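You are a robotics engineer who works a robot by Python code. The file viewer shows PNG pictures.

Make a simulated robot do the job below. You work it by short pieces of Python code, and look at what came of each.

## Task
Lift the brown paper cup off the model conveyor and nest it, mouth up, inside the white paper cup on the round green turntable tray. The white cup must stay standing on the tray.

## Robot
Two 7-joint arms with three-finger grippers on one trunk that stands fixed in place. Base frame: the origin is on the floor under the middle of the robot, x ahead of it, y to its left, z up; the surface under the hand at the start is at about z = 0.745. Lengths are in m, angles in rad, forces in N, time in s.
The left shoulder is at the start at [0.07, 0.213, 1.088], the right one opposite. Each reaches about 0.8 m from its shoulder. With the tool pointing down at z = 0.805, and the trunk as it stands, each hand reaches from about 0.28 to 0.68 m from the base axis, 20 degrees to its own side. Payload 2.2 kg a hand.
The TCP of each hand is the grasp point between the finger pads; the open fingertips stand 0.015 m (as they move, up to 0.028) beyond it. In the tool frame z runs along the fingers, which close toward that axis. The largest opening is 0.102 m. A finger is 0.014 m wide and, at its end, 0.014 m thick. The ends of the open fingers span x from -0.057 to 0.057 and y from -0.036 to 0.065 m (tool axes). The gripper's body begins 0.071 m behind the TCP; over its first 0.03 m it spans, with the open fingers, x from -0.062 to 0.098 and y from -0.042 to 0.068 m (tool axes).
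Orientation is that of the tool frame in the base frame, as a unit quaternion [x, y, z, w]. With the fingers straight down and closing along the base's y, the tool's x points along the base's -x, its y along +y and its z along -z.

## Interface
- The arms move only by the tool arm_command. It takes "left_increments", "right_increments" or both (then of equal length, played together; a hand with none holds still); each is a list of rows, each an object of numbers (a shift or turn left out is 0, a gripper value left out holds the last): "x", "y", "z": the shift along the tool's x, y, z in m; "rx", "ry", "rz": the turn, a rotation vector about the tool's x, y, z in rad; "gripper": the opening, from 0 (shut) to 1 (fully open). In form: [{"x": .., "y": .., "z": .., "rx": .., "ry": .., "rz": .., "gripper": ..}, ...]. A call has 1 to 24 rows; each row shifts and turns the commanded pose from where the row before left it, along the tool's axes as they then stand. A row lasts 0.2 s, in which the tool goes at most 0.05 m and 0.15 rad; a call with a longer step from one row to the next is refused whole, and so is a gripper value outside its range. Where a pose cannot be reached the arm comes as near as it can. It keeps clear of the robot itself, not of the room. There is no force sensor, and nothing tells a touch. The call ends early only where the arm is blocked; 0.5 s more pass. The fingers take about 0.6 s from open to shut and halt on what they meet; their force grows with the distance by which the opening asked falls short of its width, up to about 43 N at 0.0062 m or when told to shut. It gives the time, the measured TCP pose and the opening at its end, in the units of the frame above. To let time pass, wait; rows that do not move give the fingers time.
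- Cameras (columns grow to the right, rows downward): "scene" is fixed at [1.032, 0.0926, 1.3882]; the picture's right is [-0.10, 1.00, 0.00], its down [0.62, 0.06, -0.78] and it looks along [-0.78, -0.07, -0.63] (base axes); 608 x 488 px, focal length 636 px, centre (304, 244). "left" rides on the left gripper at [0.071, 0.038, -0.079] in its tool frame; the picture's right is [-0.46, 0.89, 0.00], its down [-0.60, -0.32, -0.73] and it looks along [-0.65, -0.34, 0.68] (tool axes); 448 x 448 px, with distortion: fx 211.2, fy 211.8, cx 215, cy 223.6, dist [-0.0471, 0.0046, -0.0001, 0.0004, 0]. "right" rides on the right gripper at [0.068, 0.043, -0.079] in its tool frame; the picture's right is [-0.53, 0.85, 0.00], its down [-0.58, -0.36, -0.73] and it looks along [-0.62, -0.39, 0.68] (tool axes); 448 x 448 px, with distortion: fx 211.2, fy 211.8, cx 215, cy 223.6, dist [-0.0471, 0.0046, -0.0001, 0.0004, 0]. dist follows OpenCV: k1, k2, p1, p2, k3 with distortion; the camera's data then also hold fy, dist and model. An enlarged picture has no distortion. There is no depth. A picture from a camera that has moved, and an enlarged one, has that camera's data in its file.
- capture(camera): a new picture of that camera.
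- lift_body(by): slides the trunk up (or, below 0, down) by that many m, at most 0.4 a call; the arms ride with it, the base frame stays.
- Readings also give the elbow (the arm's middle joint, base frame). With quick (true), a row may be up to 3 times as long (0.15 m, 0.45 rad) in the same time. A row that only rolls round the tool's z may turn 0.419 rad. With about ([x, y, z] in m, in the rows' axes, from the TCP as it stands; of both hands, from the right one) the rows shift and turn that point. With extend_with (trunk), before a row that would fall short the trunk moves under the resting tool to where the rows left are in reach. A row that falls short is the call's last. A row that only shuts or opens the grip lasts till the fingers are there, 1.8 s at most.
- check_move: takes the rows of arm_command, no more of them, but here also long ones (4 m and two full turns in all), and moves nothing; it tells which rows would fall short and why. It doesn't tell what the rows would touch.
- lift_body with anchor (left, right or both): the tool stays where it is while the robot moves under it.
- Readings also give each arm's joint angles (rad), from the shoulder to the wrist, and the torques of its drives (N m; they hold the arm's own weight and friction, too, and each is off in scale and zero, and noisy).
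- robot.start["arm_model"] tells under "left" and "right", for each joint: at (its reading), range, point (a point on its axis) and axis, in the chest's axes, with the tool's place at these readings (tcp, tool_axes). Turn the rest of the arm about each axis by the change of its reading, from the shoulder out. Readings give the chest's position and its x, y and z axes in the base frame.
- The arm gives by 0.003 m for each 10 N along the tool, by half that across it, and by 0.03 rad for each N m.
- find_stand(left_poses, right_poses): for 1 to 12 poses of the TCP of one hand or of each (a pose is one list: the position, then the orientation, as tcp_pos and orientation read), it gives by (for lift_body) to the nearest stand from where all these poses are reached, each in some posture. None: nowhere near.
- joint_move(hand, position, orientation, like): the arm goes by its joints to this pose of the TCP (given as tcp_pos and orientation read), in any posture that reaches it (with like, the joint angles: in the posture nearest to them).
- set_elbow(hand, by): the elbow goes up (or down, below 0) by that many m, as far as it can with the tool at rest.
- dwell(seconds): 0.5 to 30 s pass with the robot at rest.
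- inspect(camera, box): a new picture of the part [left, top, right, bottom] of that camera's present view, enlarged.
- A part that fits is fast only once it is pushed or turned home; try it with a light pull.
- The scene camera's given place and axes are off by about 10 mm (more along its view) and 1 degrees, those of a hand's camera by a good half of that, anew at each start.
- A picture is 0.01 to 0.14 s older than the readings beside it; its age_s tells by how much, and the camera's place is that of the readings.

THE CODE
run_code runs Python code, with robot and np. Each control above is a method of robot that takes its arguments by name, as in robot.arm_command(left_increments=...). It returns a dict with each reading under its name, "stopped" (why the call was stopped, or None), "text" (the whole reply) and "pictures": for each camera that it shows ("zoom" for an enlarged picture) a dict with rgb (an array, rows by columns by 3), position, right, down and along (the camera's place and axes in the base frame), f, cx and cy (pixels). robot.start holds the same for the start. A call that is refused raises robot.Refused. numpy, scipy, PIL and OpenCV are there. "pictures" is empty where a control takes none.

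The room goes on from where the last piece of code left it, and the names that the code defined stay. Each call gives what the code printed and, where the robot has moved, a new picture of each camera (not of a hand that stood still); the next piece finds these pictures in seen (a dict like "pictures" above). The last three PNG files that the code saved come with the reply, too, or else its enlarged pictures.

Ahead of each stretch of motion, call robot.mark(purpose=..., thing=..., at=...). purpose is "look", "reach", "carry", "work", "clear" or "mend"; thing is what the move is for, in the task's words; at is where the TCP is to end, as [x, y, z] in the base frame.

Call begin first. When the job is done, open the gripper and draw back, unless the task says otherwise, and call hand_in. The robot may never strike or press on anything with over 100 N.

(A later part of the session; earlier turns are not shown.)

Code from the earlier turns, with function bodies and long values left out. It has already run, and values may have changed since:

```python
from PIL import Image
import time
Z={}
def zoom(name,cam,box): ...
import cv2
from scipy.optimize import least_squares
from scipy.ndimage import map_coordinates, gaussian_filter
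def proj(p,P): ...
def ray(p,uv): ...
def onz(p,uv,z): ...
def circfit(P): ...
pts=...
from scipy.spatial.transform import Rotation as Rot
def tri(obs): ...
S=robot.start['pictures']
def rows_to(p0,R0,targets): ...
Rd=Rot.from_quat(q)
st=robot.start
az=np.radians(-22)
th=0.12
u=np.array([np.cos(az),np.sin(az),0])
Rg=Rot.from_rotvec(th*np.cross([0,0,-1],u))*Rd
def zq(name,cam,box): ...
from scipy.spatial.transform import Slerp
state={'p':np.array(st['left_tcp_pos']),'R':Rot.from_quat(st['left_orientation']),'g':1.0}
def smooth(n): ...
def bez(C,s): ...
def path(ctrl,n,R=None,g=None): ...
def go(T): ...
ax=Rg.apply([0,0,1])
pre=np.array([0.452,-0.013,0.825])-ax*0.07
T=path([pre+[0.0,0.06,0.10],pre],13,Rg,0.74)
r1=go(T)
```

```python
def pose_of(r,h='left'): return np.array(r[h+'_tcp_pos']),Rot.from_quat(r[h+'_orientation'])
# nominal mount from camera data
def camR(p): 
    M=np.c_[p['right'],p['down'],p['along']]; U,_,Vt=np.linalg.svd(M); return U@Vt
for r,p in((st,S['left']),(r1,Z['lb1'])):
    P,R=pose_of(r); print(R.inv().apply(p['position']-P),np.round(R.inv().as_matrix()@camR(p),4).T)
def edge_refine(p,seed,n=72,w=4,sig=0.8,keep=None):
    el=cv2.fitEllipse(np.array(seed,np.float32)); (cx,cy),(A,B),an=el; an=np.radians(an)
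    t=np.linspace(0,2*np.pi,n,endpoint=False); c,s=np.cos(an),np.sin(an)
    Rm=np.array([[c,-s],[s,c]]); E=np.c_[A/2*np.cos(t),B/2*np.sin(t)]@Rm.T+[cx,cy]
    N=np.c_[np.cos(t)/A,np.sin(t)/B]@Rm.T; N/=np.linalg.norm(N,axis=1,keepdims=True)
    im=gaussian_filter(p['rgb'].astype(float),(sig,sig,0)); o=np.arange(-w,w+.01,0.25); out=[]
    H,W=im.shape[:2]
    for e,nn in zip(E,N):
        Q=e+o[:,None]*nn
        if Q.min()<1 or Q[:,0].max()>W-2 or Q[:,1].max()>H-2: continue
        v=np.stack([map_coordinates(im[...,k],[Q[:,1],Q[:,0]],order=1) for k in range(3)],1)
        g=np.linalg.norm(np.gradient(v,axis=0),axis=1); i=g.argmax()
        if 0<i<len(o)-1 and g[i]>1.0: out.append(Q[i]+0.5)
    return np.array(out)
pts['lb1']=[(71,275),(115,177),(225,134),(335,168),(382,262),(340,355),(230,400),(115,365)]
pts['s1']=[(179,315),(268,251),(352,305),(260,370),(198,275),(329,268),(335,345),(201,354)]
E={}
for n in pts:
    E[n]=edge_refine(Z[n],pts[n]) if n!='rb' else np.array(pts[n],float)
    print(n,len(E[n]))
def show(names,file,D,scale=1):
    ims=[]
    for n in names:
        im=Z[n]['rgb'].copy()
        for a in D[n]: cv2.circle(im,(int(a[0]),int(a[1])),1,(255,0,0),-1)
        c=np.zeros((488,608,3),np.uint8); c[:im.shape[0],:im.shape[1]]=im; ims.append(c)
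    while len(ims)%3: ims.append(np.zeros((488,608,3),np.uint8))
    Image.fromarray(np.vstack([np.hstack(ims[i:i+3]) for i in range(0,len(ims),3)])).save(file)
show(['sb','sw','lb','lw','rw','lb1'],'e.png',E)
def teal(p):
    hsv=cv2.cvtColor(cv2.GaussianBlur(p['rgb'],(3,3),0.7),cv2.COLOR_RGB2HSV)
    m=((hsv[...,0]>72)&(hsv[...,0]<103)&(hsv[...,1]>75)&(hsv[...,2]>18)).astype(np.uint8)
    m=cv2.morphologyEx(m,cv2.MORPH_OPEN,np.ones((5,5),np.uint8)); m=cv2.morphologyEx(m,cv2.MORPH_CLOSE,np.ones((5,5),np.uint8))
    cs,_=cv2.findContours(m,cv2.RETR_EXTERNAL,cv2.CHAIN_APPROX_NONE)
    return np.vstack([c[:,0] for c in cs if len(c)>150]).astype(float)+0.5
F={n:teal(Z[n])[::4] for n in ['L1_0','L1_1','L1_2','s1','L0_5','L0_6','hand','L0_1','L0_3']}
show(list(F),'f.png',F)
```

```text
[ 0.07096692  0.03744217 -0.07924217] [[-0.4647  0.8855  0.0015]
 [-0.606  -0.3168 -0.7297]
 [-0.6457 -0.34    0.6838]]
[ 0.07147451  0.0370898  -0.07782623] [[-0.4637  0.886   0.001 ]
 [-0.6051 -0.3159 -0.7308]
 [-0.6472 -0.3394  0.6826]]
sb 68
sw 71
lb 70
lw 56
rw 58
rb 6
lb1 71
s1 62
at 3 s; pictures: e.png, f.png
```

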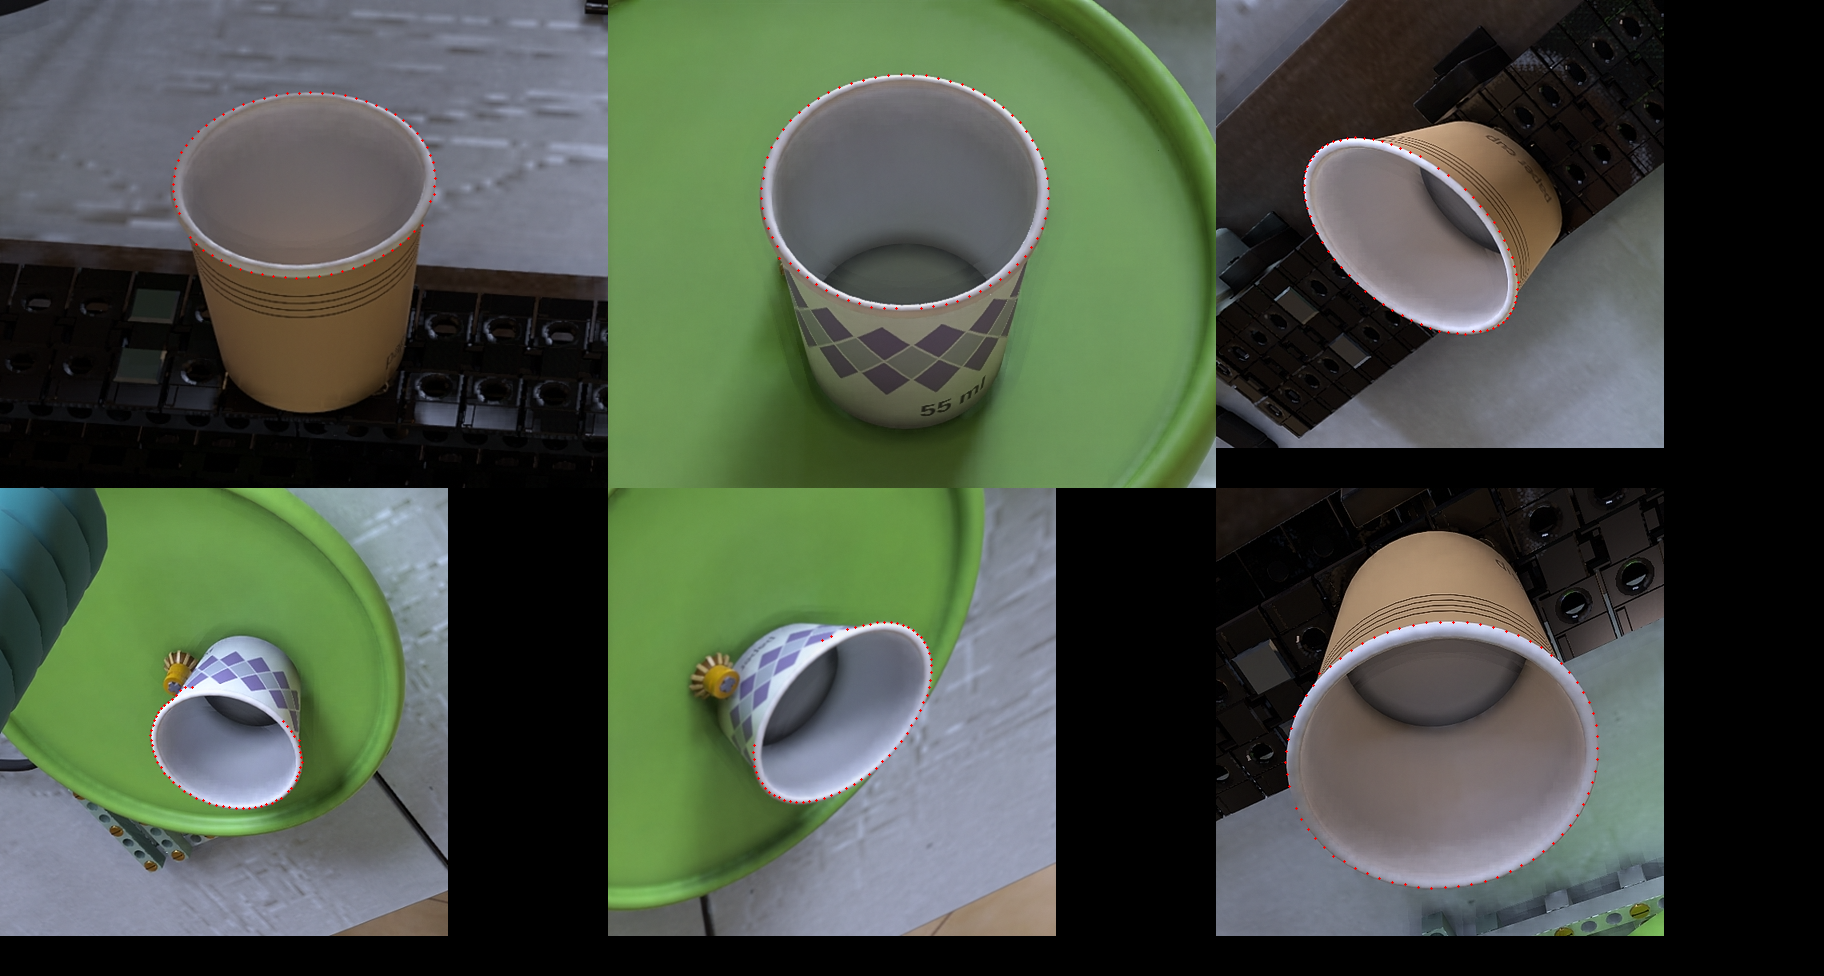

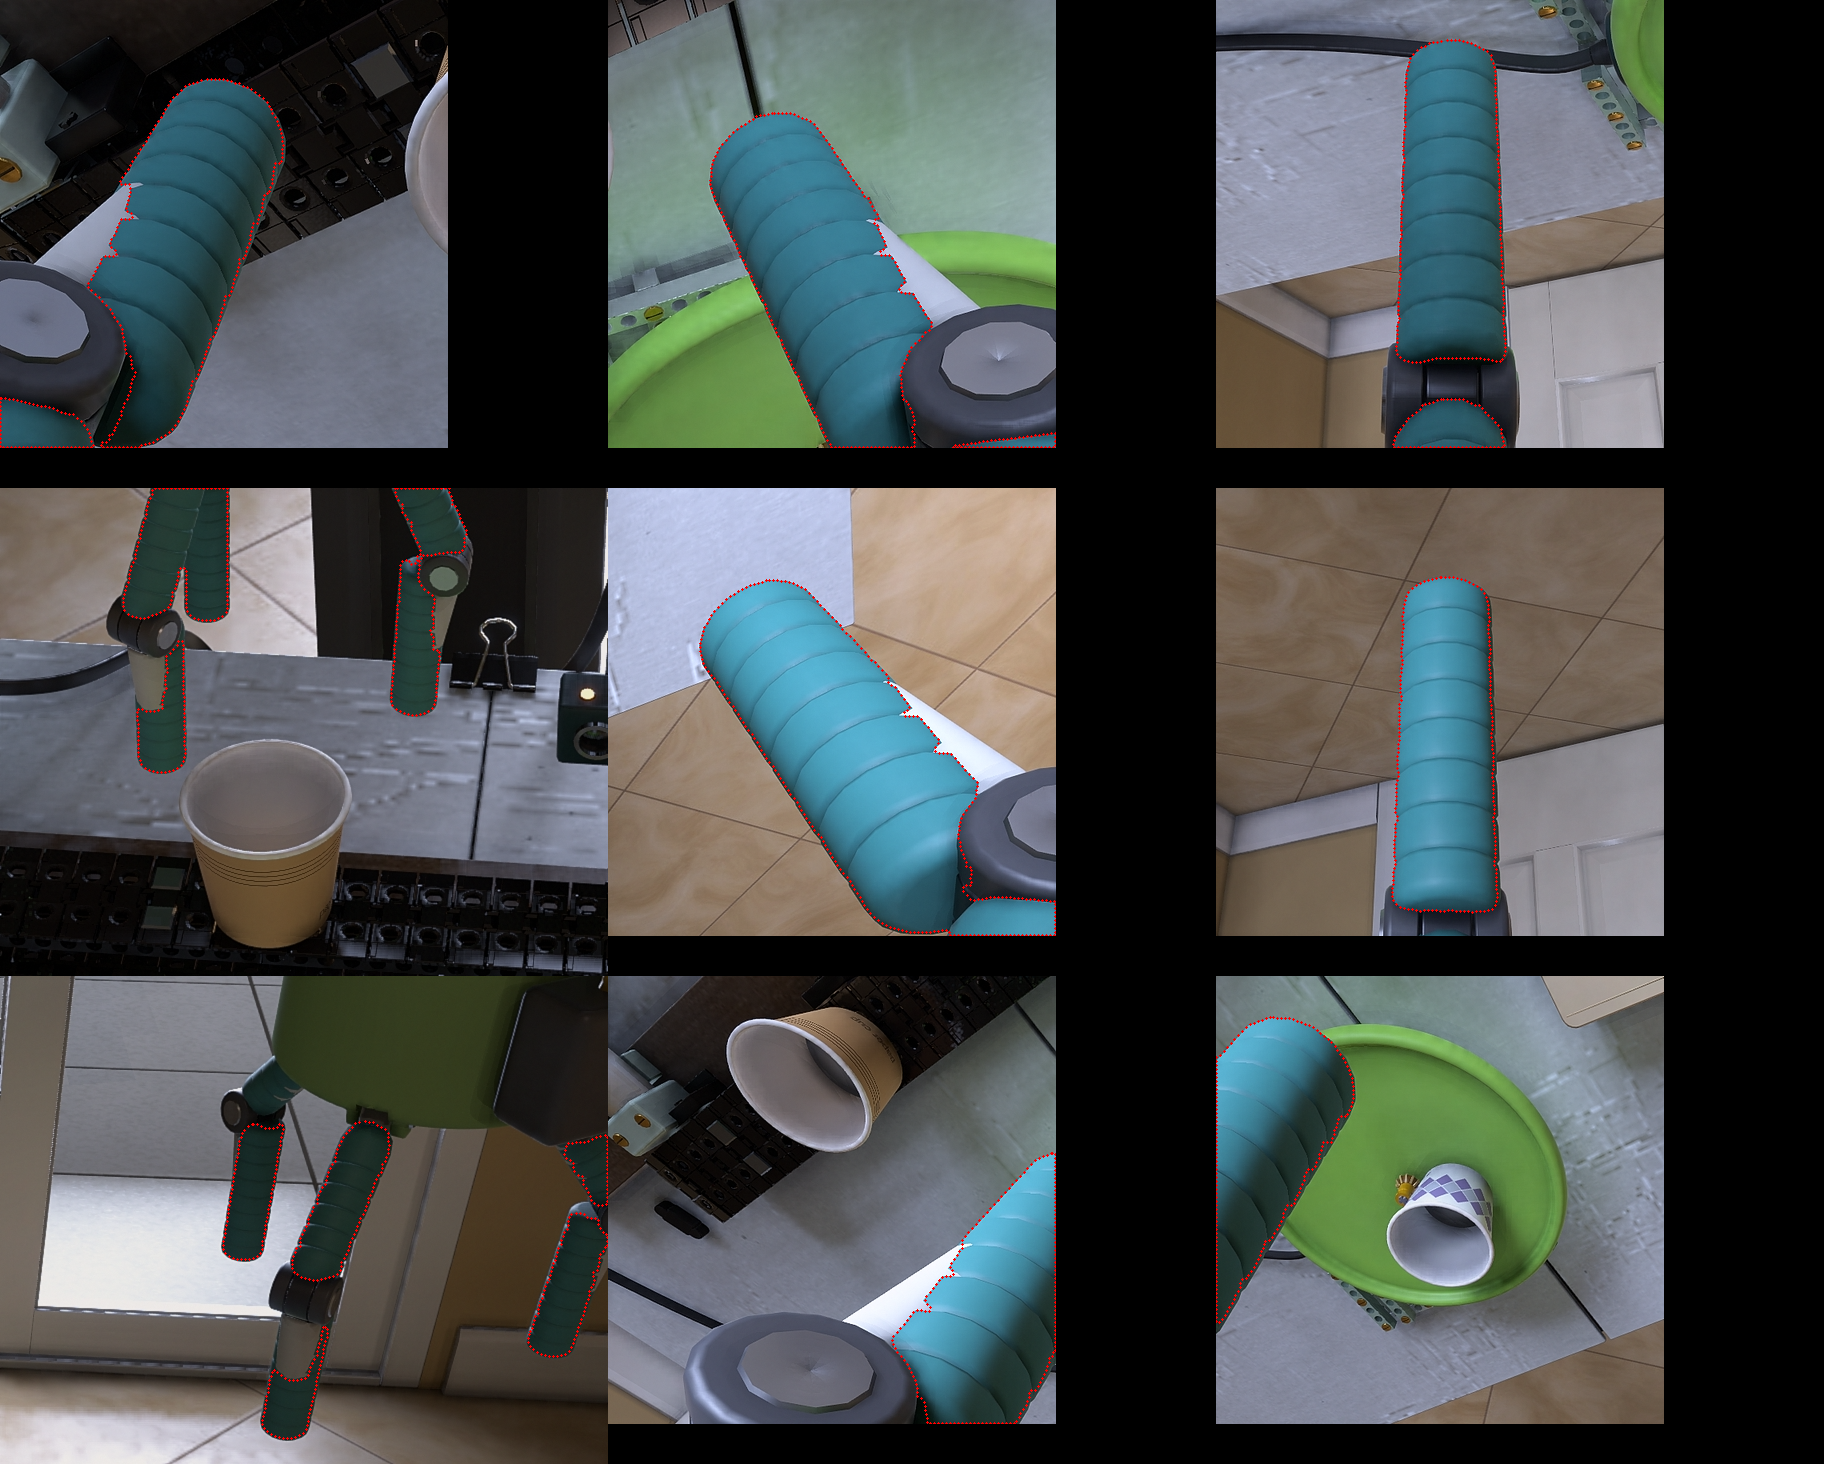

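```python
def inbox(A,boxes):
    m=np.zeros(len(A),bool)
    for l,t,r,b in boxes: m|=(A[:,0]>=l)&(A[:,0]<=r)&(A[:,1]>=t)&(A[:,1]<=b)
    return A[m]
# finger ids: 0:+y, 1:(+x,-y), 2:(-x,-y)
FA=np.radians([90,-30,210])
FO=[('L1_0',1,'left',1,[(130,0,448,170),(190,170,448,400)]),('L1_1',1,'left',0,[(0,0,448,210),(0,210,215,420)]),('L1_2',1,'left',2,[(0,0,448,330)]),
('s1',1,'scene',2,[(130,230,195,300)]),('s1',1,'scene',1,[(180,95,240,140)]),('s1',1,'scene',0,[(380,170,445,235),(380,90,402,170)]),
('L0_5',0,'left',0,[(0,0,448,185),(0,185,235,390)]),('L0_6',0,'left',2,[(0,0,448,390)]),('L0_3',0,'left',1,[(5,0,448,130)]),
('hand',0,'scene',1,[(210,170,290,288)]),('hand',0,'scene',2,[(250,412,330,470)]),('hand',0,'scene',0,[(515,300,592,390)])]
FOBS=[(n,k,c,f,inbox(F[n],b)) for n,k,c,f,b in FO]
ROBS=[('sb',0,'scene','B'),('s1',1,'scene','B'),('sw',0,'scene','W'),('lb',0,'left','B'),('lw',0,'left','W'),('rw',0,'right','W'),('rb',0,'right','B'),('lb1',1,'left','B')]
M0=np.array([[-0.4642,0.8858,0.0012],[-0.6055,-0.3163,-0.7303],[-0.6465,-0.3397,0.6832]]).T
U_,_,V_=np.linalg.svd(M0); M0=U_@V_; m0=np.array([0.071,0.0375,-0.0787])
STOPS=[]
def addstop(r,p):
    P,R=pose_of(r); Rc=Rot.from_matrix(camR(p)@M0.T); Pc=p['position']-Rc.apply(m0)
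    print('reading vs camera pose',np.round(P-Pc,4),np.round((R*Rc.inv()).as_rotvec(),4))
    STOPS.append(dict(P=(P+Pc)/2,R=Rc,w=r['left_grip_width']))
addstop(st,S['left']); addstop(r1,Z['lb1'])
def build():
    pr={'lp':(m0,0.004),'lr':(np.zeros(3),0.007),'sp':(np.zeros(3),0.008),'sr':(np.zeros(3),0.012),'rp':(np.zeros(3),0.004),'rr':(np.zeros(3),0.007),
    'B':(np.array([0.452,-0.013,0.825]),0.05),'W':(np.array([0.64,0.058,0.835]),0.05),'RB':([0.025],0.003),'RW':([0.025],0.003),'a':([0.0011],0.0002),'rf':([0.007],0.0003),'c':([0.003],0.001)}
    for k,s in enumerate(STOPS):
        pr['P%d'%k]=(np.zeros(3),0.0007); pr['R%d'%k]=(np.zeros(3),0.002)
        pr['tz%d'%k]=([0.015 if k==0 else 0.024],0.001 if k==0 else 0.005); pr['fr%d'%k]=([s['w']/2+0.007],0.001)
    pr.update(EXTRA)
    return pr
EXTRA={}
def tool(x,k): return STOPS[k]['P']+x['P%d'%k],Rot.from_rotvec(x['R%d'%k])*STOPS[k]['R']
def cam(x,k,c,p):
    if c=='left':
        P,R=tool(x,k); return P+R.apply(x['lp']),R.as_matrix()@Rot.from_rotvec(x['lr']).as_matrix()@M0
    s=c[0]; return p['position']+x[s+'p'],Rot.from_rotvec(x[s+'r']).as_matrix()@camR(p)
def rays(x,k,c,p,uv):
    C,M=cam(x,k,c,p); d=np.c_[(uv-[p['cx'],p['cy']])/p['f'],np.ones(len(uv))]@M.T
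    return C,d/np.linalg.norm(d,axis=1,keepdims=True)
def circ_dist(C,d,ctr,Rc,r):
    # signed (outside +) distance of rays from a circle
    C=Rc.inv().apply(C-ctr); d=Rc.inv().apply(d)
    H=C+d*(-C[2]/d[:,2:3]); ph=np.arctan2(H[:,1],H[:,0]); sg=np.sign(np.hypot(H[:,0],H[:,1])-r)
    for _ in range(4):
        Q=np.c_[r*np.cos(ph),r*np.sin(ph),0*ph]-C; Tn=np.c_[-r*np.sin(ph),r*np.cos(ph),0*ph]
        Qp=Q-d*(Q*d).sum(1,keepdims=True); Tp=Tn-d*(Tn*d).sum(1,keepdims=True); ph=ph-np.clip((Qp*Tp).sum(1)/(Tp*Tp).sum(1),-.3,.3)
    Q=np.c_[r*np.cos(ph),r*np.sin(ph),0*ph]-C; Qp=Q-d*(Q*d).sum(1,keepdims=True)
    return sg*np.linalg.norm(Qp,axis=1)
def rimpose(x,k,o):
    if o[0]=='H':
        P,R=tool(x,k); return P+R.apply(x[o]),R*Rg.inv()*Rot.from_rotvec(np.r_[x[o+'t'],0]),x['RB'][0]
    return x[o],(Rot.from_rotvec(np.r_[x[o+'t'],0]) if o+'t' in x else Rot.identity()),x['RW' if o[0]=='W' else 'RB'][0]
def resid(x,detail=False):
    out=[]
    for n,k,c,o in ROBS:
        C,d=rays(x,k,c,Z[n],E[n]); ctr,Rc,r=rimpose(x,k,o)
        e=circ_dist(C,d,ctr,Rc,r)-x['a'][0]
        if detail: print(n,o,len(e),'mm mean %.2f sd %.2f'%(e.mean()*1e3,e.std()*1e3))
        out.append(e/0.0004)
    for n,k,c,f,uv in FOBS:
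        C,d=rays(x,k,c,Z[n],uv); P,R=tool(x,k); C=R.inv().apply(C-P); d=R.inv().apply(d)
        ctr=x['fr%d'%k][0]*np.array([np.cos(FA[f]),np.sin(FA[f])]); rf,cc=x['rf'][0],x['c'][0]; tz=x['tz%d'%k][0]
        t0=np.linalg.norm(np.r_[ctr,tz]-C); t=t0+np.linspace(-0.06,0.015,151)
        Q=C+d[:,None,:]*t[None,:,None]
        a=np.hypot(Q[...,0]-ctr[0],Q[...,1]-ctr[1])-(rf-cc); b=Q[...,2]-(tz-cc)
        e=(np.hypot(np.maximum(a,0),np.maximum(b,0))+np.minimum(np.maximum(a,b),0)-cc).min(1)
        if detail: print(n,f,len(e),'mm mean %.2f sd %.2f'%(e.mean()*1e3,e.std()*1e3))
        out.append(e/0.0006)
    return np.concatenate(out)
X={}
def solve(detail=True):
    global X
    pr=build(); keys=list(pr); mu=np.concatenate([np.array(pr[k][0],float) for k in keys]); sg=np.concatenate([np.full(len(pr[k][0]),1.0)*pr[k][1] for k in keys])
    ix=np.cumsum([0]+[len(pr[k][0]) for k in keys])
    un=lambda v:{k:(mu+v*sg)[ix[i]:ix[i+1]] for i,k in enumerate(keys)}
    v0=(np.concatenate([np.array(X.get(k,pr[k][0]),float) for k in keys])-mu)/sg
    def fun(v):
        e=resid(un(v)); e=np.sign(e)*np.sqrt(2*(np.sqrt(1+e*e)-1)); return np.r_[e,v]
    s=least_squares(fun,v0,diff_step=None,max_nfev=40); X=un(s.x)
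    sd=np.sqrt(np.diag(np.linalg.inv(s.jac.T@s.jac)))*sg
    if detail: resid(X,True)
    for i,k in enumerate(keys): print(k,np.round(X[k],4),'+-',np.round(sd[ix[i]:ix[i+1]],4))
t0=time.time(); solve(); print(time.time()-t0)
```

```text
reading vs camera pose [ 0.0001  0.0001 -0.0005] [-0.0001 -0.0009  0.0006]
reading vs camera pose [0.0003 0.0004 0.0008] [ 0.0002  0.0008 -0.0006]
sb B 68 mm mean 0.01 sd 0.16
s1 B 62 mm mean -0.08 sd 0.38
sw W 71 mm mean -0.16 sd 0.27
lb B 70 mm mean 0.04 sd 0.10
lw W 56 mm mean 0.19 sd 0.35
rw W 58 mm mean 0.05 sd 0.23
rb B 6 mm mean 0.21 sd 0.29
lb1 B 71 mm mean -0.03 sd 0.12
L1_0 1 119 mm mean 0.04 sd 0.19
L1_1 0 114 mm mean 0.05 sd 0.23
L1_2 2 156 mm mean 0.12 sd 0.10
s1 2 33 mm mean -0.03 sd 0.18
s1 1 25 mm mean -0.28 sd 0.18
s1 0 54 mm mean -0.17 sd 0.27
L0_5 0 110 mm mean 0.04 sd 0.21
L0_6 2 163 mm mean 0.05 sd 0.11
L0_3 1 44 mm mean 0.03 sd 0.17
hand 1 62 mm mean -0.28 sd 0.23
hand 2 32 mm mean -0.17 sd 0.30
hand 0 45 mm mean -0.28 sd 0.24
lp [ 0.0697  0.0327 -0.081 ] +- [0.0003 0.0002 0.001 ]
lr [ 0.0028  0.0019 -0.0037] +- [0.0013 0.0017 0.0008]
sp [ 0.0039  0.0067 -0.0052] +- [0.0019 0.0014 0.0018]
sr [-0.0071  0.0109  0.0034] +- [0.0017 0.0019 0.0017]
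rp [-0.0029  0.0057 -0.0015] +- [0.002  0.0021 0.0021]
rr [ 0.0073  0.0094 -0.011 ] +- [0.005  0.0049 0.0022]
B [ 0.453  -0.01    0.8342] +- [0.0006 0.0006 0.0012]
W [0.6365 0.0584 0.8437] +- [0.0007 0.0006 0.0012]
RB [0.0245] +- [0.0002]
RW [0.0242] +- [0.0002]
a [0.0011] +- [0.0001]
rf [0.0066] +- [0.]
c [0.0023] +- [0.0006]
P0 [-0.0002 -0.0002 -0.0002] +- [0.0006 0.0006 0.0006]
R0 [ 0.0001 -0.0009 -0.0001] +- [0.0014 0.0016 0.0015]
tz0 [0.015] +- [0.0009]
fr0 [0.0581] +- [0.0002]
P1 [0.0002 0.     0.0003] +- [0.0006 0.0006 0.0006]
R1 [0.0005 0.0001 0.0006] +- [0.0016 0.0018 0.0017]
tz1 [0.0236] +- [0.0009]
fr1 [0.0448] +- [0.0001]
8.911355018615723
at 3 s; pictures: none, as the robot has not moved
```

```python
Pa,Ra=tool(X,1); print(Pa,Ra.as_quat(),(Ra*Rg.inv()).as_rotvec())
tgt=X['B']-Ra.apply([0,0,0.0163]); d=tgt-Pa; print(tgt,d)
end=state['p']+d
T=path([end-ax*0.02,end],5,Rg,0.61)
robot.mark(purpose='reach',thing='brown paper cup',at=[float(v) for v in tgt])
r2=go(T)
zoom('lb2','left',[140,120,300,280])
zoom('s2','scene',[220,255,320,340])
for i,b in enumerate([[120,110,220,210],[235,110,335,210],[170,215,260,305]]):
    zq('L2_%d'%i,'left',b)
```

```text
[ 0.44237357 -0.00980548  0.89271125] [-5.92854947e-04  9.98228602e-01 -2.18355929e-02  5.53399792e-02] [0.00118772 0.00054419 0.00124175]
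[ 0.45117221 -0.00928342  0.85040486] [ 0.00879864  0.00052206 -0.04230639]
None 5.1 [0.4524, -0.0103, 0.8517] [0.0, 0.998, -0.022, 0.054] 0.0602 [1.695, 0.269, -1.803, 1.738, -1.59, 1.302, -1.669] [-0.0004, -0.0003, 1.0896]
lb2 (448, 448, 3) {'position': array([0.373 , 0.0307, 0.9216]), 'right': array([0.4615, 0.887 , 0.0118]), 'down': array([ 0.5222, -0.2824,  0.8047]), 'along': array([ 0.7172, -0.3652, -0.5935]), 'f': 580.8, 'cx': 210.0, 'cy': 290.5, 'age_s': 0.027}
s2 (488, 608, 3) {'position': array([1.032 , 0.0926, 1.3882]), 'right': array([-0.0952,  0.9955,  0.    ]), 'down': array([ 0.6225,  0.0595, -0.7804]), 'along': array([-0.7768, -0.0743, -0.6253]), 'f': 3651.9, 'cx': 499.2, 'cy': -63.2, 'age_s': 0.033}
at 5 s; pictures: scene, left, lb2.png, s2.png
```

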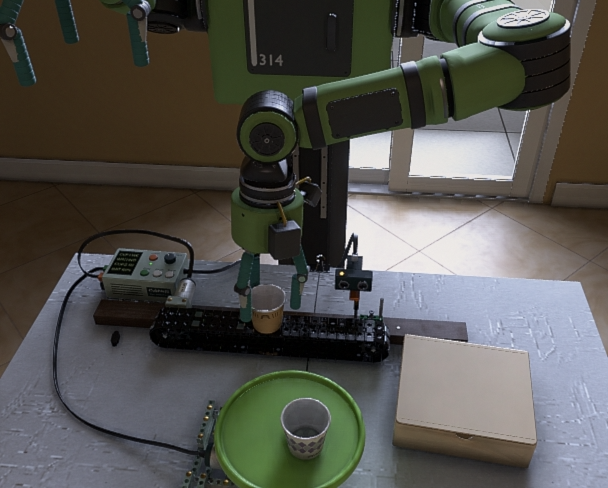

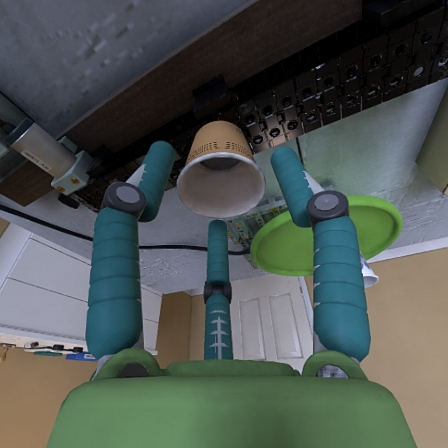

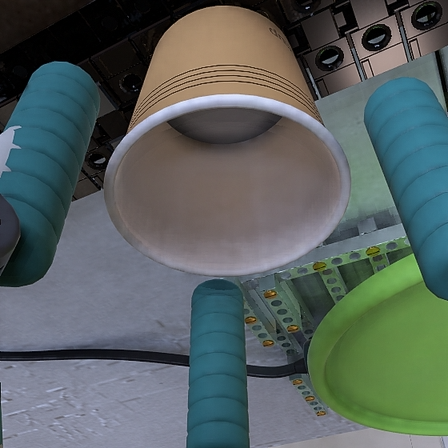

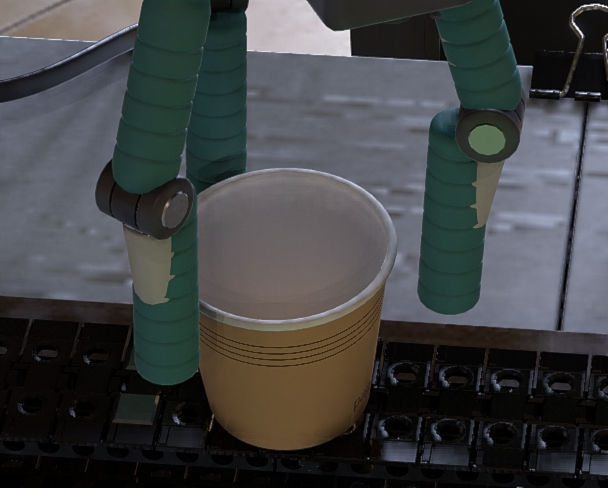

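```python
addstop(r2,Z['lb2'])
pts['lb2']=[(103,190),(135,127),(220,95),(315,118),(351,185),(315,247),(225,276),(135,245)]
pts['s2']=[(215,184),(280,168),(360,185),(397,238),(365,299),(285,330),(220,319)]
E['lb2']=edge_refine(Z['lb2'],pts['lb2']); e=edge_refine(Z['s2'],pts['s2']); E['s2']=e[e[:,0]>205]
for n in ['L2_0','L2_1','L2_2','s2']: F[n]=teal(Z[n])[::4]
show(['lb2','s2'],'e.png',E); show(['L2_0','L2_1','L2_2','s2'],'f.png',F)
```

```text
reading vs camera pose [ 0.0002 -0.0005 -0.0011] [-0.0015  0.0012 -0.0024]
at 5 s; pictures: e.png, f.png
```

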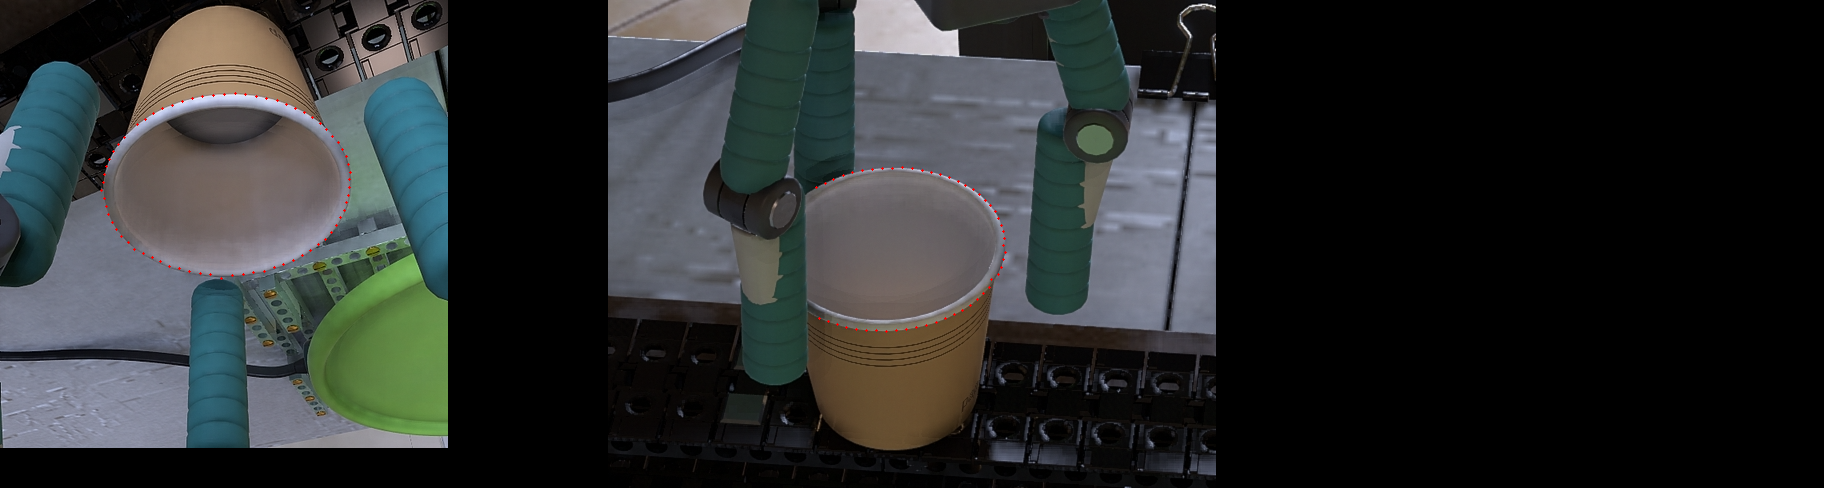

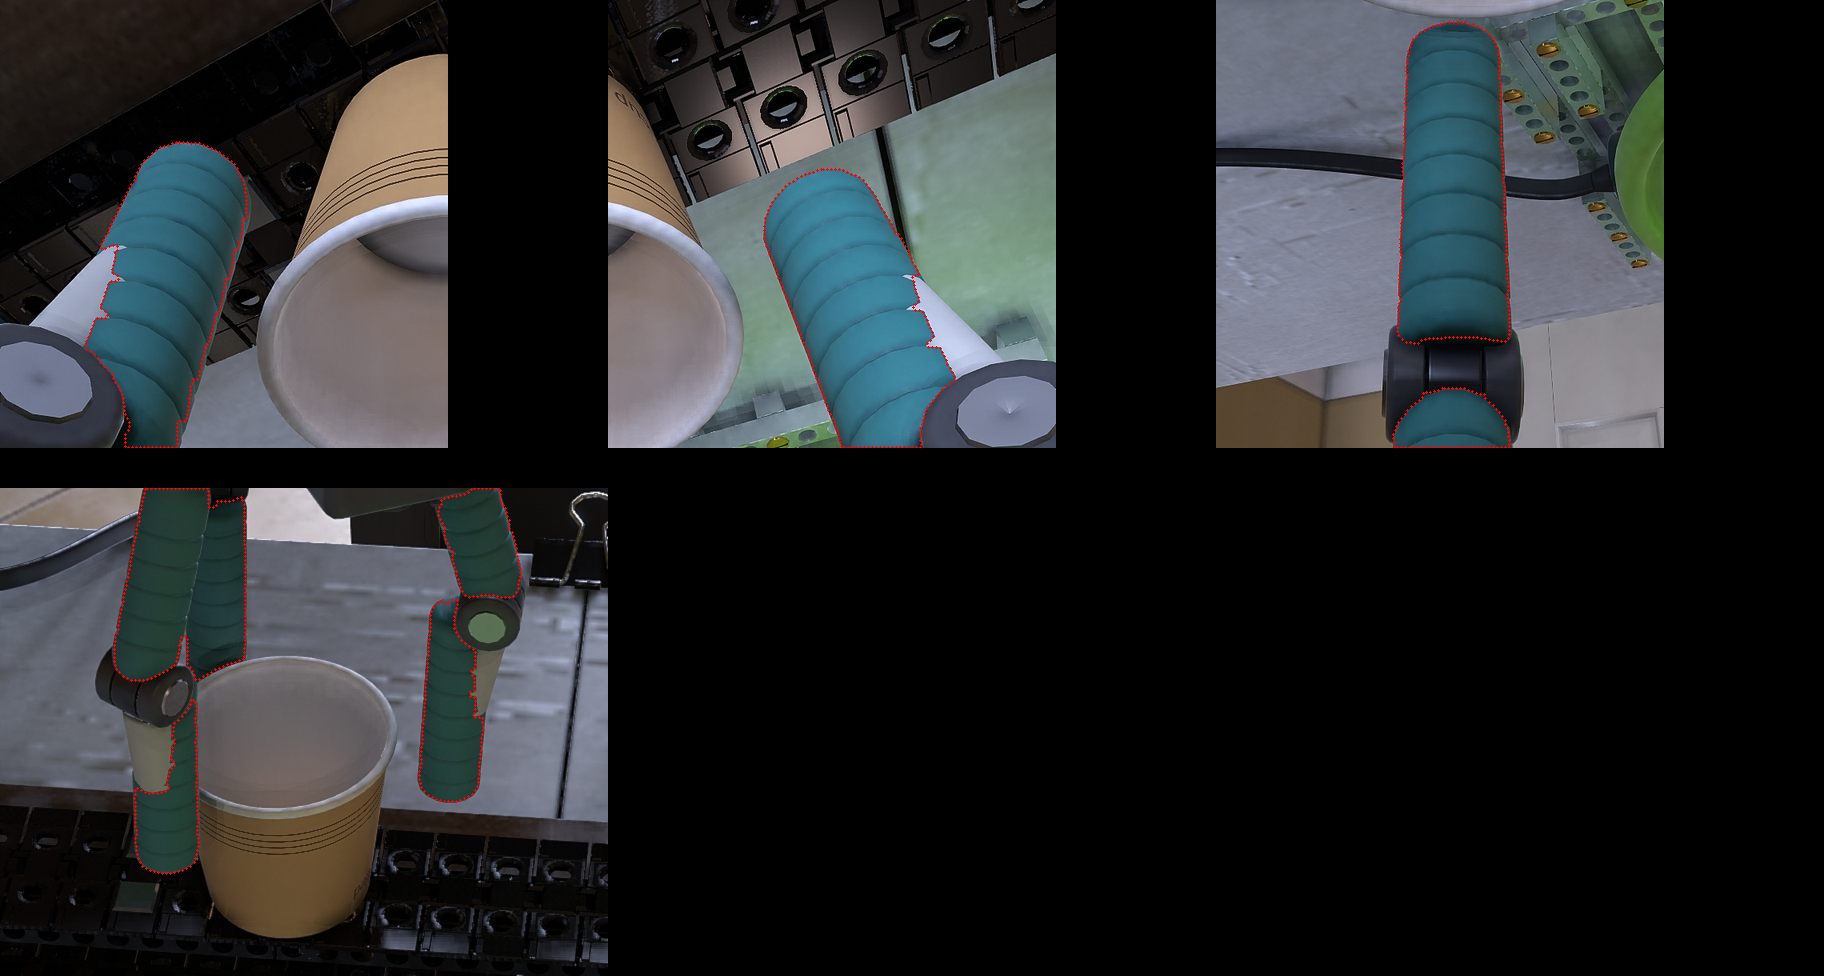

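```python
for n,k,c,f,b in [('L2_0',2,'left',1,[(105,0,448,235),(180,235,448,400)]),('L2_1',2,'left',0,[(0,0,448,265),(0,265,235,420)]),('L2_2',2,'left',2,[(0,0,448,310)]),
 ('s2',2,'scene',2,[(125,315,205,390)]),('s2',2,'scene',0,[(410,240,490,320),(410,140,435,240)]),('s2',2,'scene',1,[(240,30,255,160)])]:
    FOBS.append((n,k,c,f,inbox(F[n],b)))
ROBS+= [('lb2',2,'left','B'),('s2',2,'scene','B')]
solve()
Pa,Ra=tool(X,2); print(Pa,'cup in tool',Ra.inv().apply(X['B']-Pa),'cmd',state['p'])
```

```text
sb B 68 mm mean 0.01 sd 0.16
s1 B 62 mm mean -0.08 sd 0.38
sw W 71 mm mean -0.16 sd 0.27
lb B 70 mm mean 0.05 sd 0.09
lw W 56 mm mean 0.20 sd 0.36
rw W 58 mm mean 0.05 sd 0.23
rb B 6 mm mean 0.21 sd 0.29
lb1 B 71 mm mean -0.00 sd 0.11
lb2 B 71 mm mean -0.07 sd 0.18
s2 B 52 mm mean 0.04 sd 0.12
L1_0 1 119 mm mean 0.02 sd 0.20
L1_1 0 114 mm mean 0.04 sd 0.23
L1_2 2 156 mm mean 0.10 sd 0.09
s1 2 33 mm mean -0.07 sd 0.16
s1 1 25 mm mean -0.30 sd 0.14
s1 0 54 mm mean -0.18 sd 0.28
L0_5 0 110 mm mean 0.02 sd 0.21
L0_6 2 163 mm mean 0.03 sd 0.11
L0_3 1 44 mm mean 0.03 sd 0.17
hand 1 62 mm mean -0.30 sd 0.22
hand 2 32 mm mean -0.21 sd 0.26
hand 0 45 mm mean -0.29 sd 0.24
L2_0 1 105 mm mean -0.00 sd 0.21
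L2_1 0 100 mm mean 0.06 sd 0.22
L2_2 2 155 mm mean 0.15 sd 0.11
s2 2 43 mm mean 0.05 sd 0.15
s2 0 69 mm mean -0.18 sd 0.22
s2 1 32 mm mean -0.11 sd 0.18
lp [ 0.0698  0.0327 -0.0809] +- [0.0003 0.0002 0.001 ]
lr [ 0.0036  0.0009 -0.0036] +- [0.0012 0.0015 0.0007]
sp [ 0.0028  0.0058 -0.005 ] +- [0.0017 0.0012 0.0017]
sr [-0.0074  0.0102  0.0018] +- [0.0015 0.0018 0.0015]
rp [-0.0028  0.0058 -0.0013] +- [0.002  0.002  0.0021]
rr [ 0.0074  0.0093 -0.0122] +- [0.0049 0.0049 0.0021]
B [ 0.4532 -0.01    0.8351] +- [0.0005 0.0005 0.0011]
W [0.6365 0.058  0.8447] +- [0.0006 0.0005 0.0011]
RB [0.0245] +- [0.0002]
RW [0.0242] +- [0.0002]
a [0.0011] +- [0.0001]
rf [0.0066] +- [0.]
c [0.0023] +- [0.0005]
P0 [-0.0002 -0.0006 -0.0001] +- [0.0005 0.0006 0.0006]
R0 [-0.0002 -0.0016 -0.0008] +- [0.0014 0.0016 0.0014]
tz0 [0.015] +- [0.0009]
fr0 [0.0581] +- [0.0002]
P1 [0.0005 0.     0.001 ] +- [0.0004 0.0005 0.0005]
R1 [ 0.0002 -0.0002  0.0001] +- [0.0016 0.0018 0.0017]
tz1 [0.0235] +- [0.0009]
fr1 [0.0448] +- [0.0001]
P2 [-0.0002  0.0004 -0.0008] +- [0.0005 0.0005 0.0005]
R2 [-0.0007 -0.0008  0.0015] +- [0.0018 0.0019 0.0016]
tz2 [0.026] +- [0.0009]
fr2 [0.0382] +- [0.0001]
[ 0.4521264  -0.00966481  0.85144032] cup in tool [0.00071678 0.00034708 0.01639135] cmd [ 0.45302898 -0.0093388   0.85219022]
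at 5 s; pictures: none, as the robot has not moved
```

```python
robot.mark(purpose='reach',thing='brown paper cup',at=[float(v) for v in Pa])
r3=go([(state['p'],Rg,0.487)])
zoom('lb3','left',[140,120,300,280])
zoom('s3','scene',[220,255,320,340])
```

```text
None 6.8 [0.4526, -0.0103, 0.8516] [-0.001, 0.998, -0.02, 0.055] 0.0481 [1.695, 0.269, -1.803, 1.738, -1.59, 1.302, -1.669] [-0.0003, -0.0003, 1.0896]
lb3 (448, 448, 3) {'position': array([0.3731, 0.0306, 0.9215]), 'right': array([0.4612, 0.8872, 0.0125]), 'down': array([ 0.522 , -0.2827,  0.8048]), 'along': array([ 0.7176, -0.3646, -0.5935]), 'f': 580.8, 'cx': 210.0, 'cy': 290.5, 'age_s': 0.025}
s3 (488, 608, 3) {'position': array([1.032 , 0.0926, 1.3882]), 'right': array([-0.0952,  0.9955,  0.    ]), 'down': array([ 0.6225,  0.0595, -0.7804]), 'along': array([-0.7768, -0.0743, -0.6253]), 'f': 3651.9, 'cx': 499.2, 'cy': -63.2, 'age_s': 0.031}
at 7 s; pictures: scene, left, lb3.png, s3.png
```

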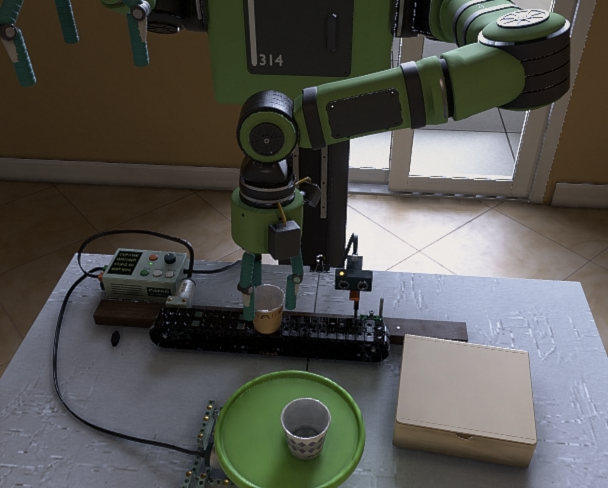

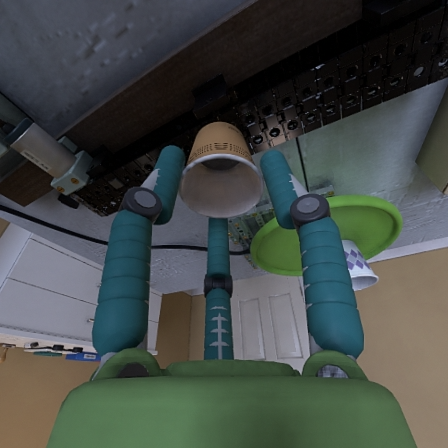

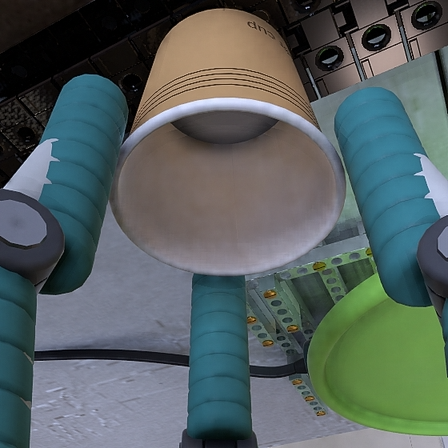

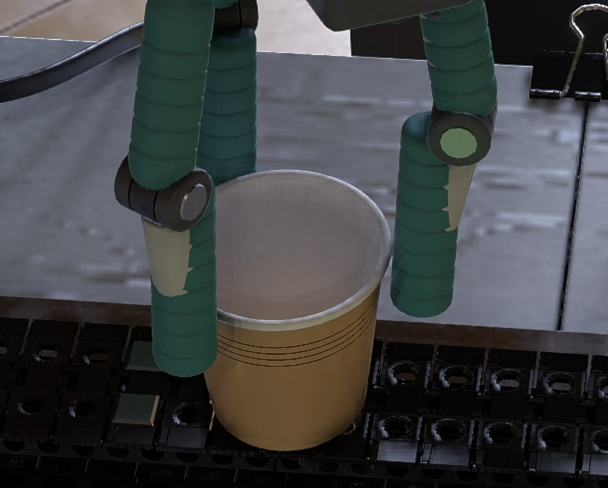

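```python
zoom('lb3z','left',[170,115,272,222])
pts['lb3']=[(110,195),(140,128),(225,98),(310,120),(346,185),(312,245),(228,275),(140,246)]
E['lb3']=edge_refine(Z['lb3'],pts['lb3'])
pts['s3']=[(222,181),(285,170),(355,187),(391,240),(360,300),(285,331),(225,322)]
e=edge_refine(Z['s3'],pts['s3']); E['s3']=e[e[:,0]>222]
show(['lb3','s3','lb2'],'e.png',E)
for n,c in(('lb2','left'),('lb3','left'),('s2','scene'),('s3','scene')):
    C,d=rays(X,2,c,Z[n],E[n]); H=C+d*((X['B'][2]-C[2])/d[:,2:3]); rel=H-X['B']
    ph=np.degrees(np.arctan2(rel[:,1],rel[:,0]))%360; rr=np.hypot(rel[:,0],rel[:,1])
    print(n,np.round(circfit(H),4),[ (a,round(1e3*rr[(ph>=a)&(ph<a+30)].mean(),1)) for a in range(0,360,30) if ((ph>=a)&(ph<a+30)).any()])
```

```text
lb3z (448, 448, 3) {'position': array([0.3731, 0.0306, 0.9215]), 'right': array([0.4612, 0.8872, 0.0125]), 'down': array([ 0.522 , -0.2827,  0.8048]), 'along': array([ 0.7176, -0.3646, -0.5935]), 'f': 873.0, 'cx': 198.7, 'cy': 454.5, 'age_s': 0.025}
lb2 [ 4.534e-01 -1.010e-02  2.580e-02  2.000e-04] [(0, np.float64(25.9)), (30, np.float64(25.9)), (60, np.float64(25.5)), (90, np.float64(25.6)), (120, np.float64(25.6)), (150, np.float64(25.7)), (180, np.float64(25.6)), (210, np.float64(25.7)), (240, np.float64(25.8)), (270, np.float64(25.8)), (300, np.float64(25.8)), (330, np.float64(26.3))]
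lb3 [ 4.537e-01 -1.010e-02  2.510e-02  4.000e-04] [(0, np.float64(25.9)), (30, np.float64(25.3)), (60, np.float64(24.8)), (90, np.float64(24.6)), (120, np.float64(24.7)), (150, np.float64(25.0)), (180, np.float64(25.0)), (210, np.float64(24.2)), (240, np.float64(24.9)), (270, np.float64(25.2)), (300, np.float64(25.4)), (330, np.float64(26.0))]
s2 [ 4.533e-01 -1.040e-02  2.610e-02  2.000e-04] [(0, np.float64(26.2)), (30, np.float64(26.1)), (60, np.float64(25.7)), (90, np.float64(25.5)), (120, np.float64(25.9)), (150, np.float64(26.1)), (180, np.float64(26.2)), (210, np.float64(26.1)), (330, np.float64(26.2))]
s3 [ 4.537e-01 -1.080e-02  2.570e-02  3.000e-04] [(0, np.float64(26.1)), (30, np.float64(25.5)), (60, np.float64(24.9)), (90, np.float64(24.5)), (120, np.float64(24.9)), (150, np.float64(25.5)), (180, np.float64(25.5)), (210, np.float64(25.3)), (330, np.float64(26.2))]
at 7 s; pictures: lb3z.png, e.png
```

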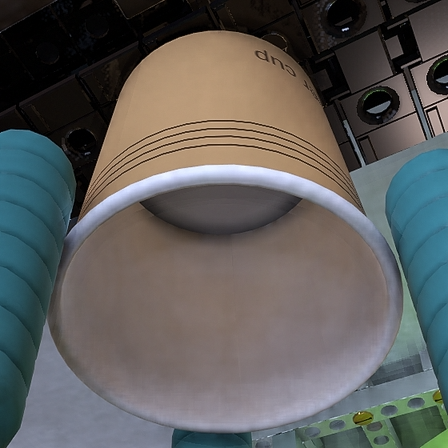

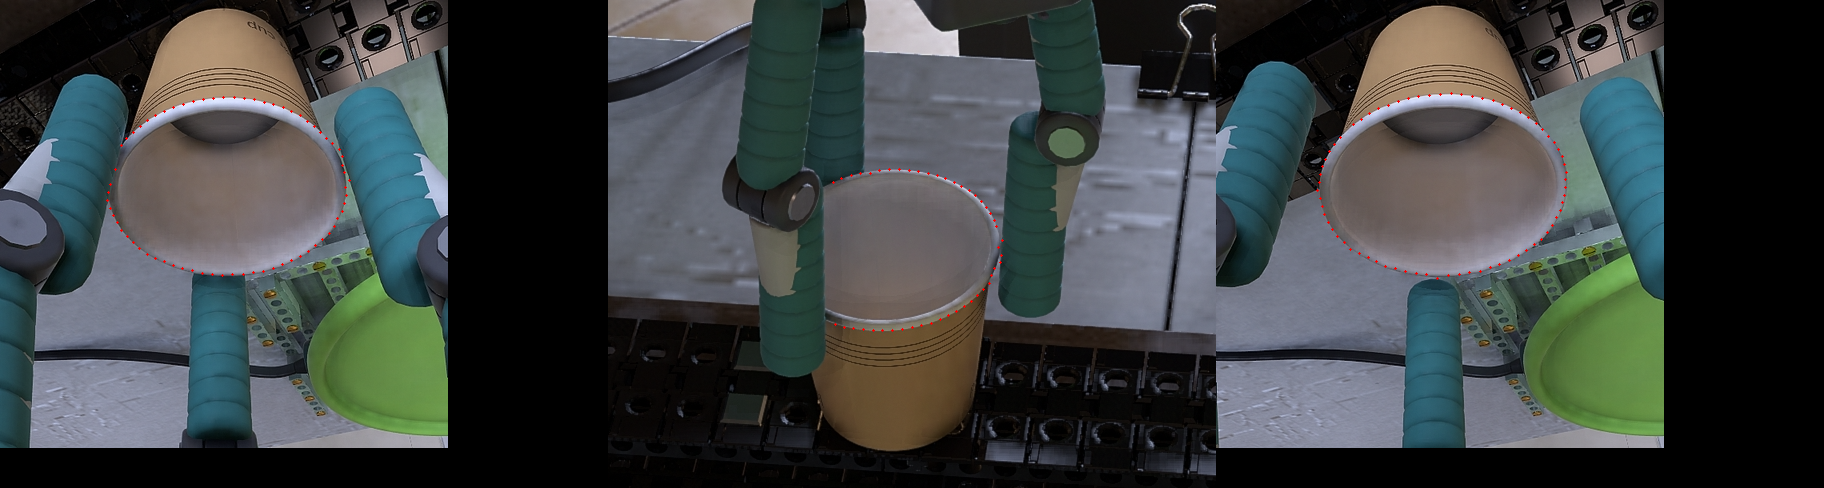

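```python
hc=np.array([0.0003,0.0002,0.0164])
hov=X['W']+[0,0,0.046+0.013]-Ra.apply(hc); end=state['p']+hov-Pa
p0=state['p']
T=path([p0+[0,0,0.07],p0+[0.01,0.004,0.115],end+[-0.04,-0.015,0.03],end],13,Rg)
for t in T: print(np.round(t[0],4))
print(robot.check_move(left_increments=rows_to(state['p'],state['R'],T+[(end-[0,0,0.045],Rg)]))['text'])
robot.mark(purpose='carry',thing='brown paper cup',at=[float(v) for v in hov])
r4=go(T); print(hov)
zoom('l4','left',[150,85,290,235])
zoom('s4','scene',[255,340,365,470])
```

```text
[ 0.453  -0.0093  0.856 ]
[ 0.4533 -0.0092  0.8671]
[ 0.4548 -0.0087  0.8849]
[ 0.4609 -0.0063  0.9075]
[ 4.772e-01 -2.000e-04  9.289e-01]
[0.5031 0.0094 0.9415]
[0.5323 0.0203 0.9458]
[0.5609 0.0309 0.9447]
[0.5867 0.0405 0.9404]
[0.608  0.0484 0.9344]
[0.6237 0.0542 0.928 ]
[0.6329 0.0577 0.9228]
[0.6359 0.0588 0.9207]
every row is in reach
None 10.0 [0.6353, 0.0582, 0.9209] [0.0, 0.998, -0.021, 0.054] 0.0481 [1.689, 0.08, -1.684, 0.721, -1.445, 1.478, -2.505] [-0.0004, -0.0003, 1.0896]
[0.63501042 0.05848742 0.91999301]
l4 (448, 448, 3) {'position': array([0.5557, 0.0975, 0.9897]), 'right': array([0.4634, 0.8861, 0.0116]), 'down': array([ 0.5214, -0.2832,  0.805 ]), 'along': array([ 0.7165, -0.367 , -0.5933]), 'f': 617.5, 'cx': 208.9, 'cy': 414.5, 'age_s': 0.039}
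s4 (488, 608, 3) {'position': array([1.032 , 0.0926, 1.3882]), 'right': array([-0.0952,  0.9955,  0.    ]), 'down': array([ 0.6225,  0.0595, -0.7804]), 'along': array([-0.7768, -0.0743, -0.6253]), 'f': 2387.8, 'cx': 281.5, 'cy': -360.4, 'age_s': 0.045}
at 10 s; pictures: scene, left, l4.png, s4.png
```

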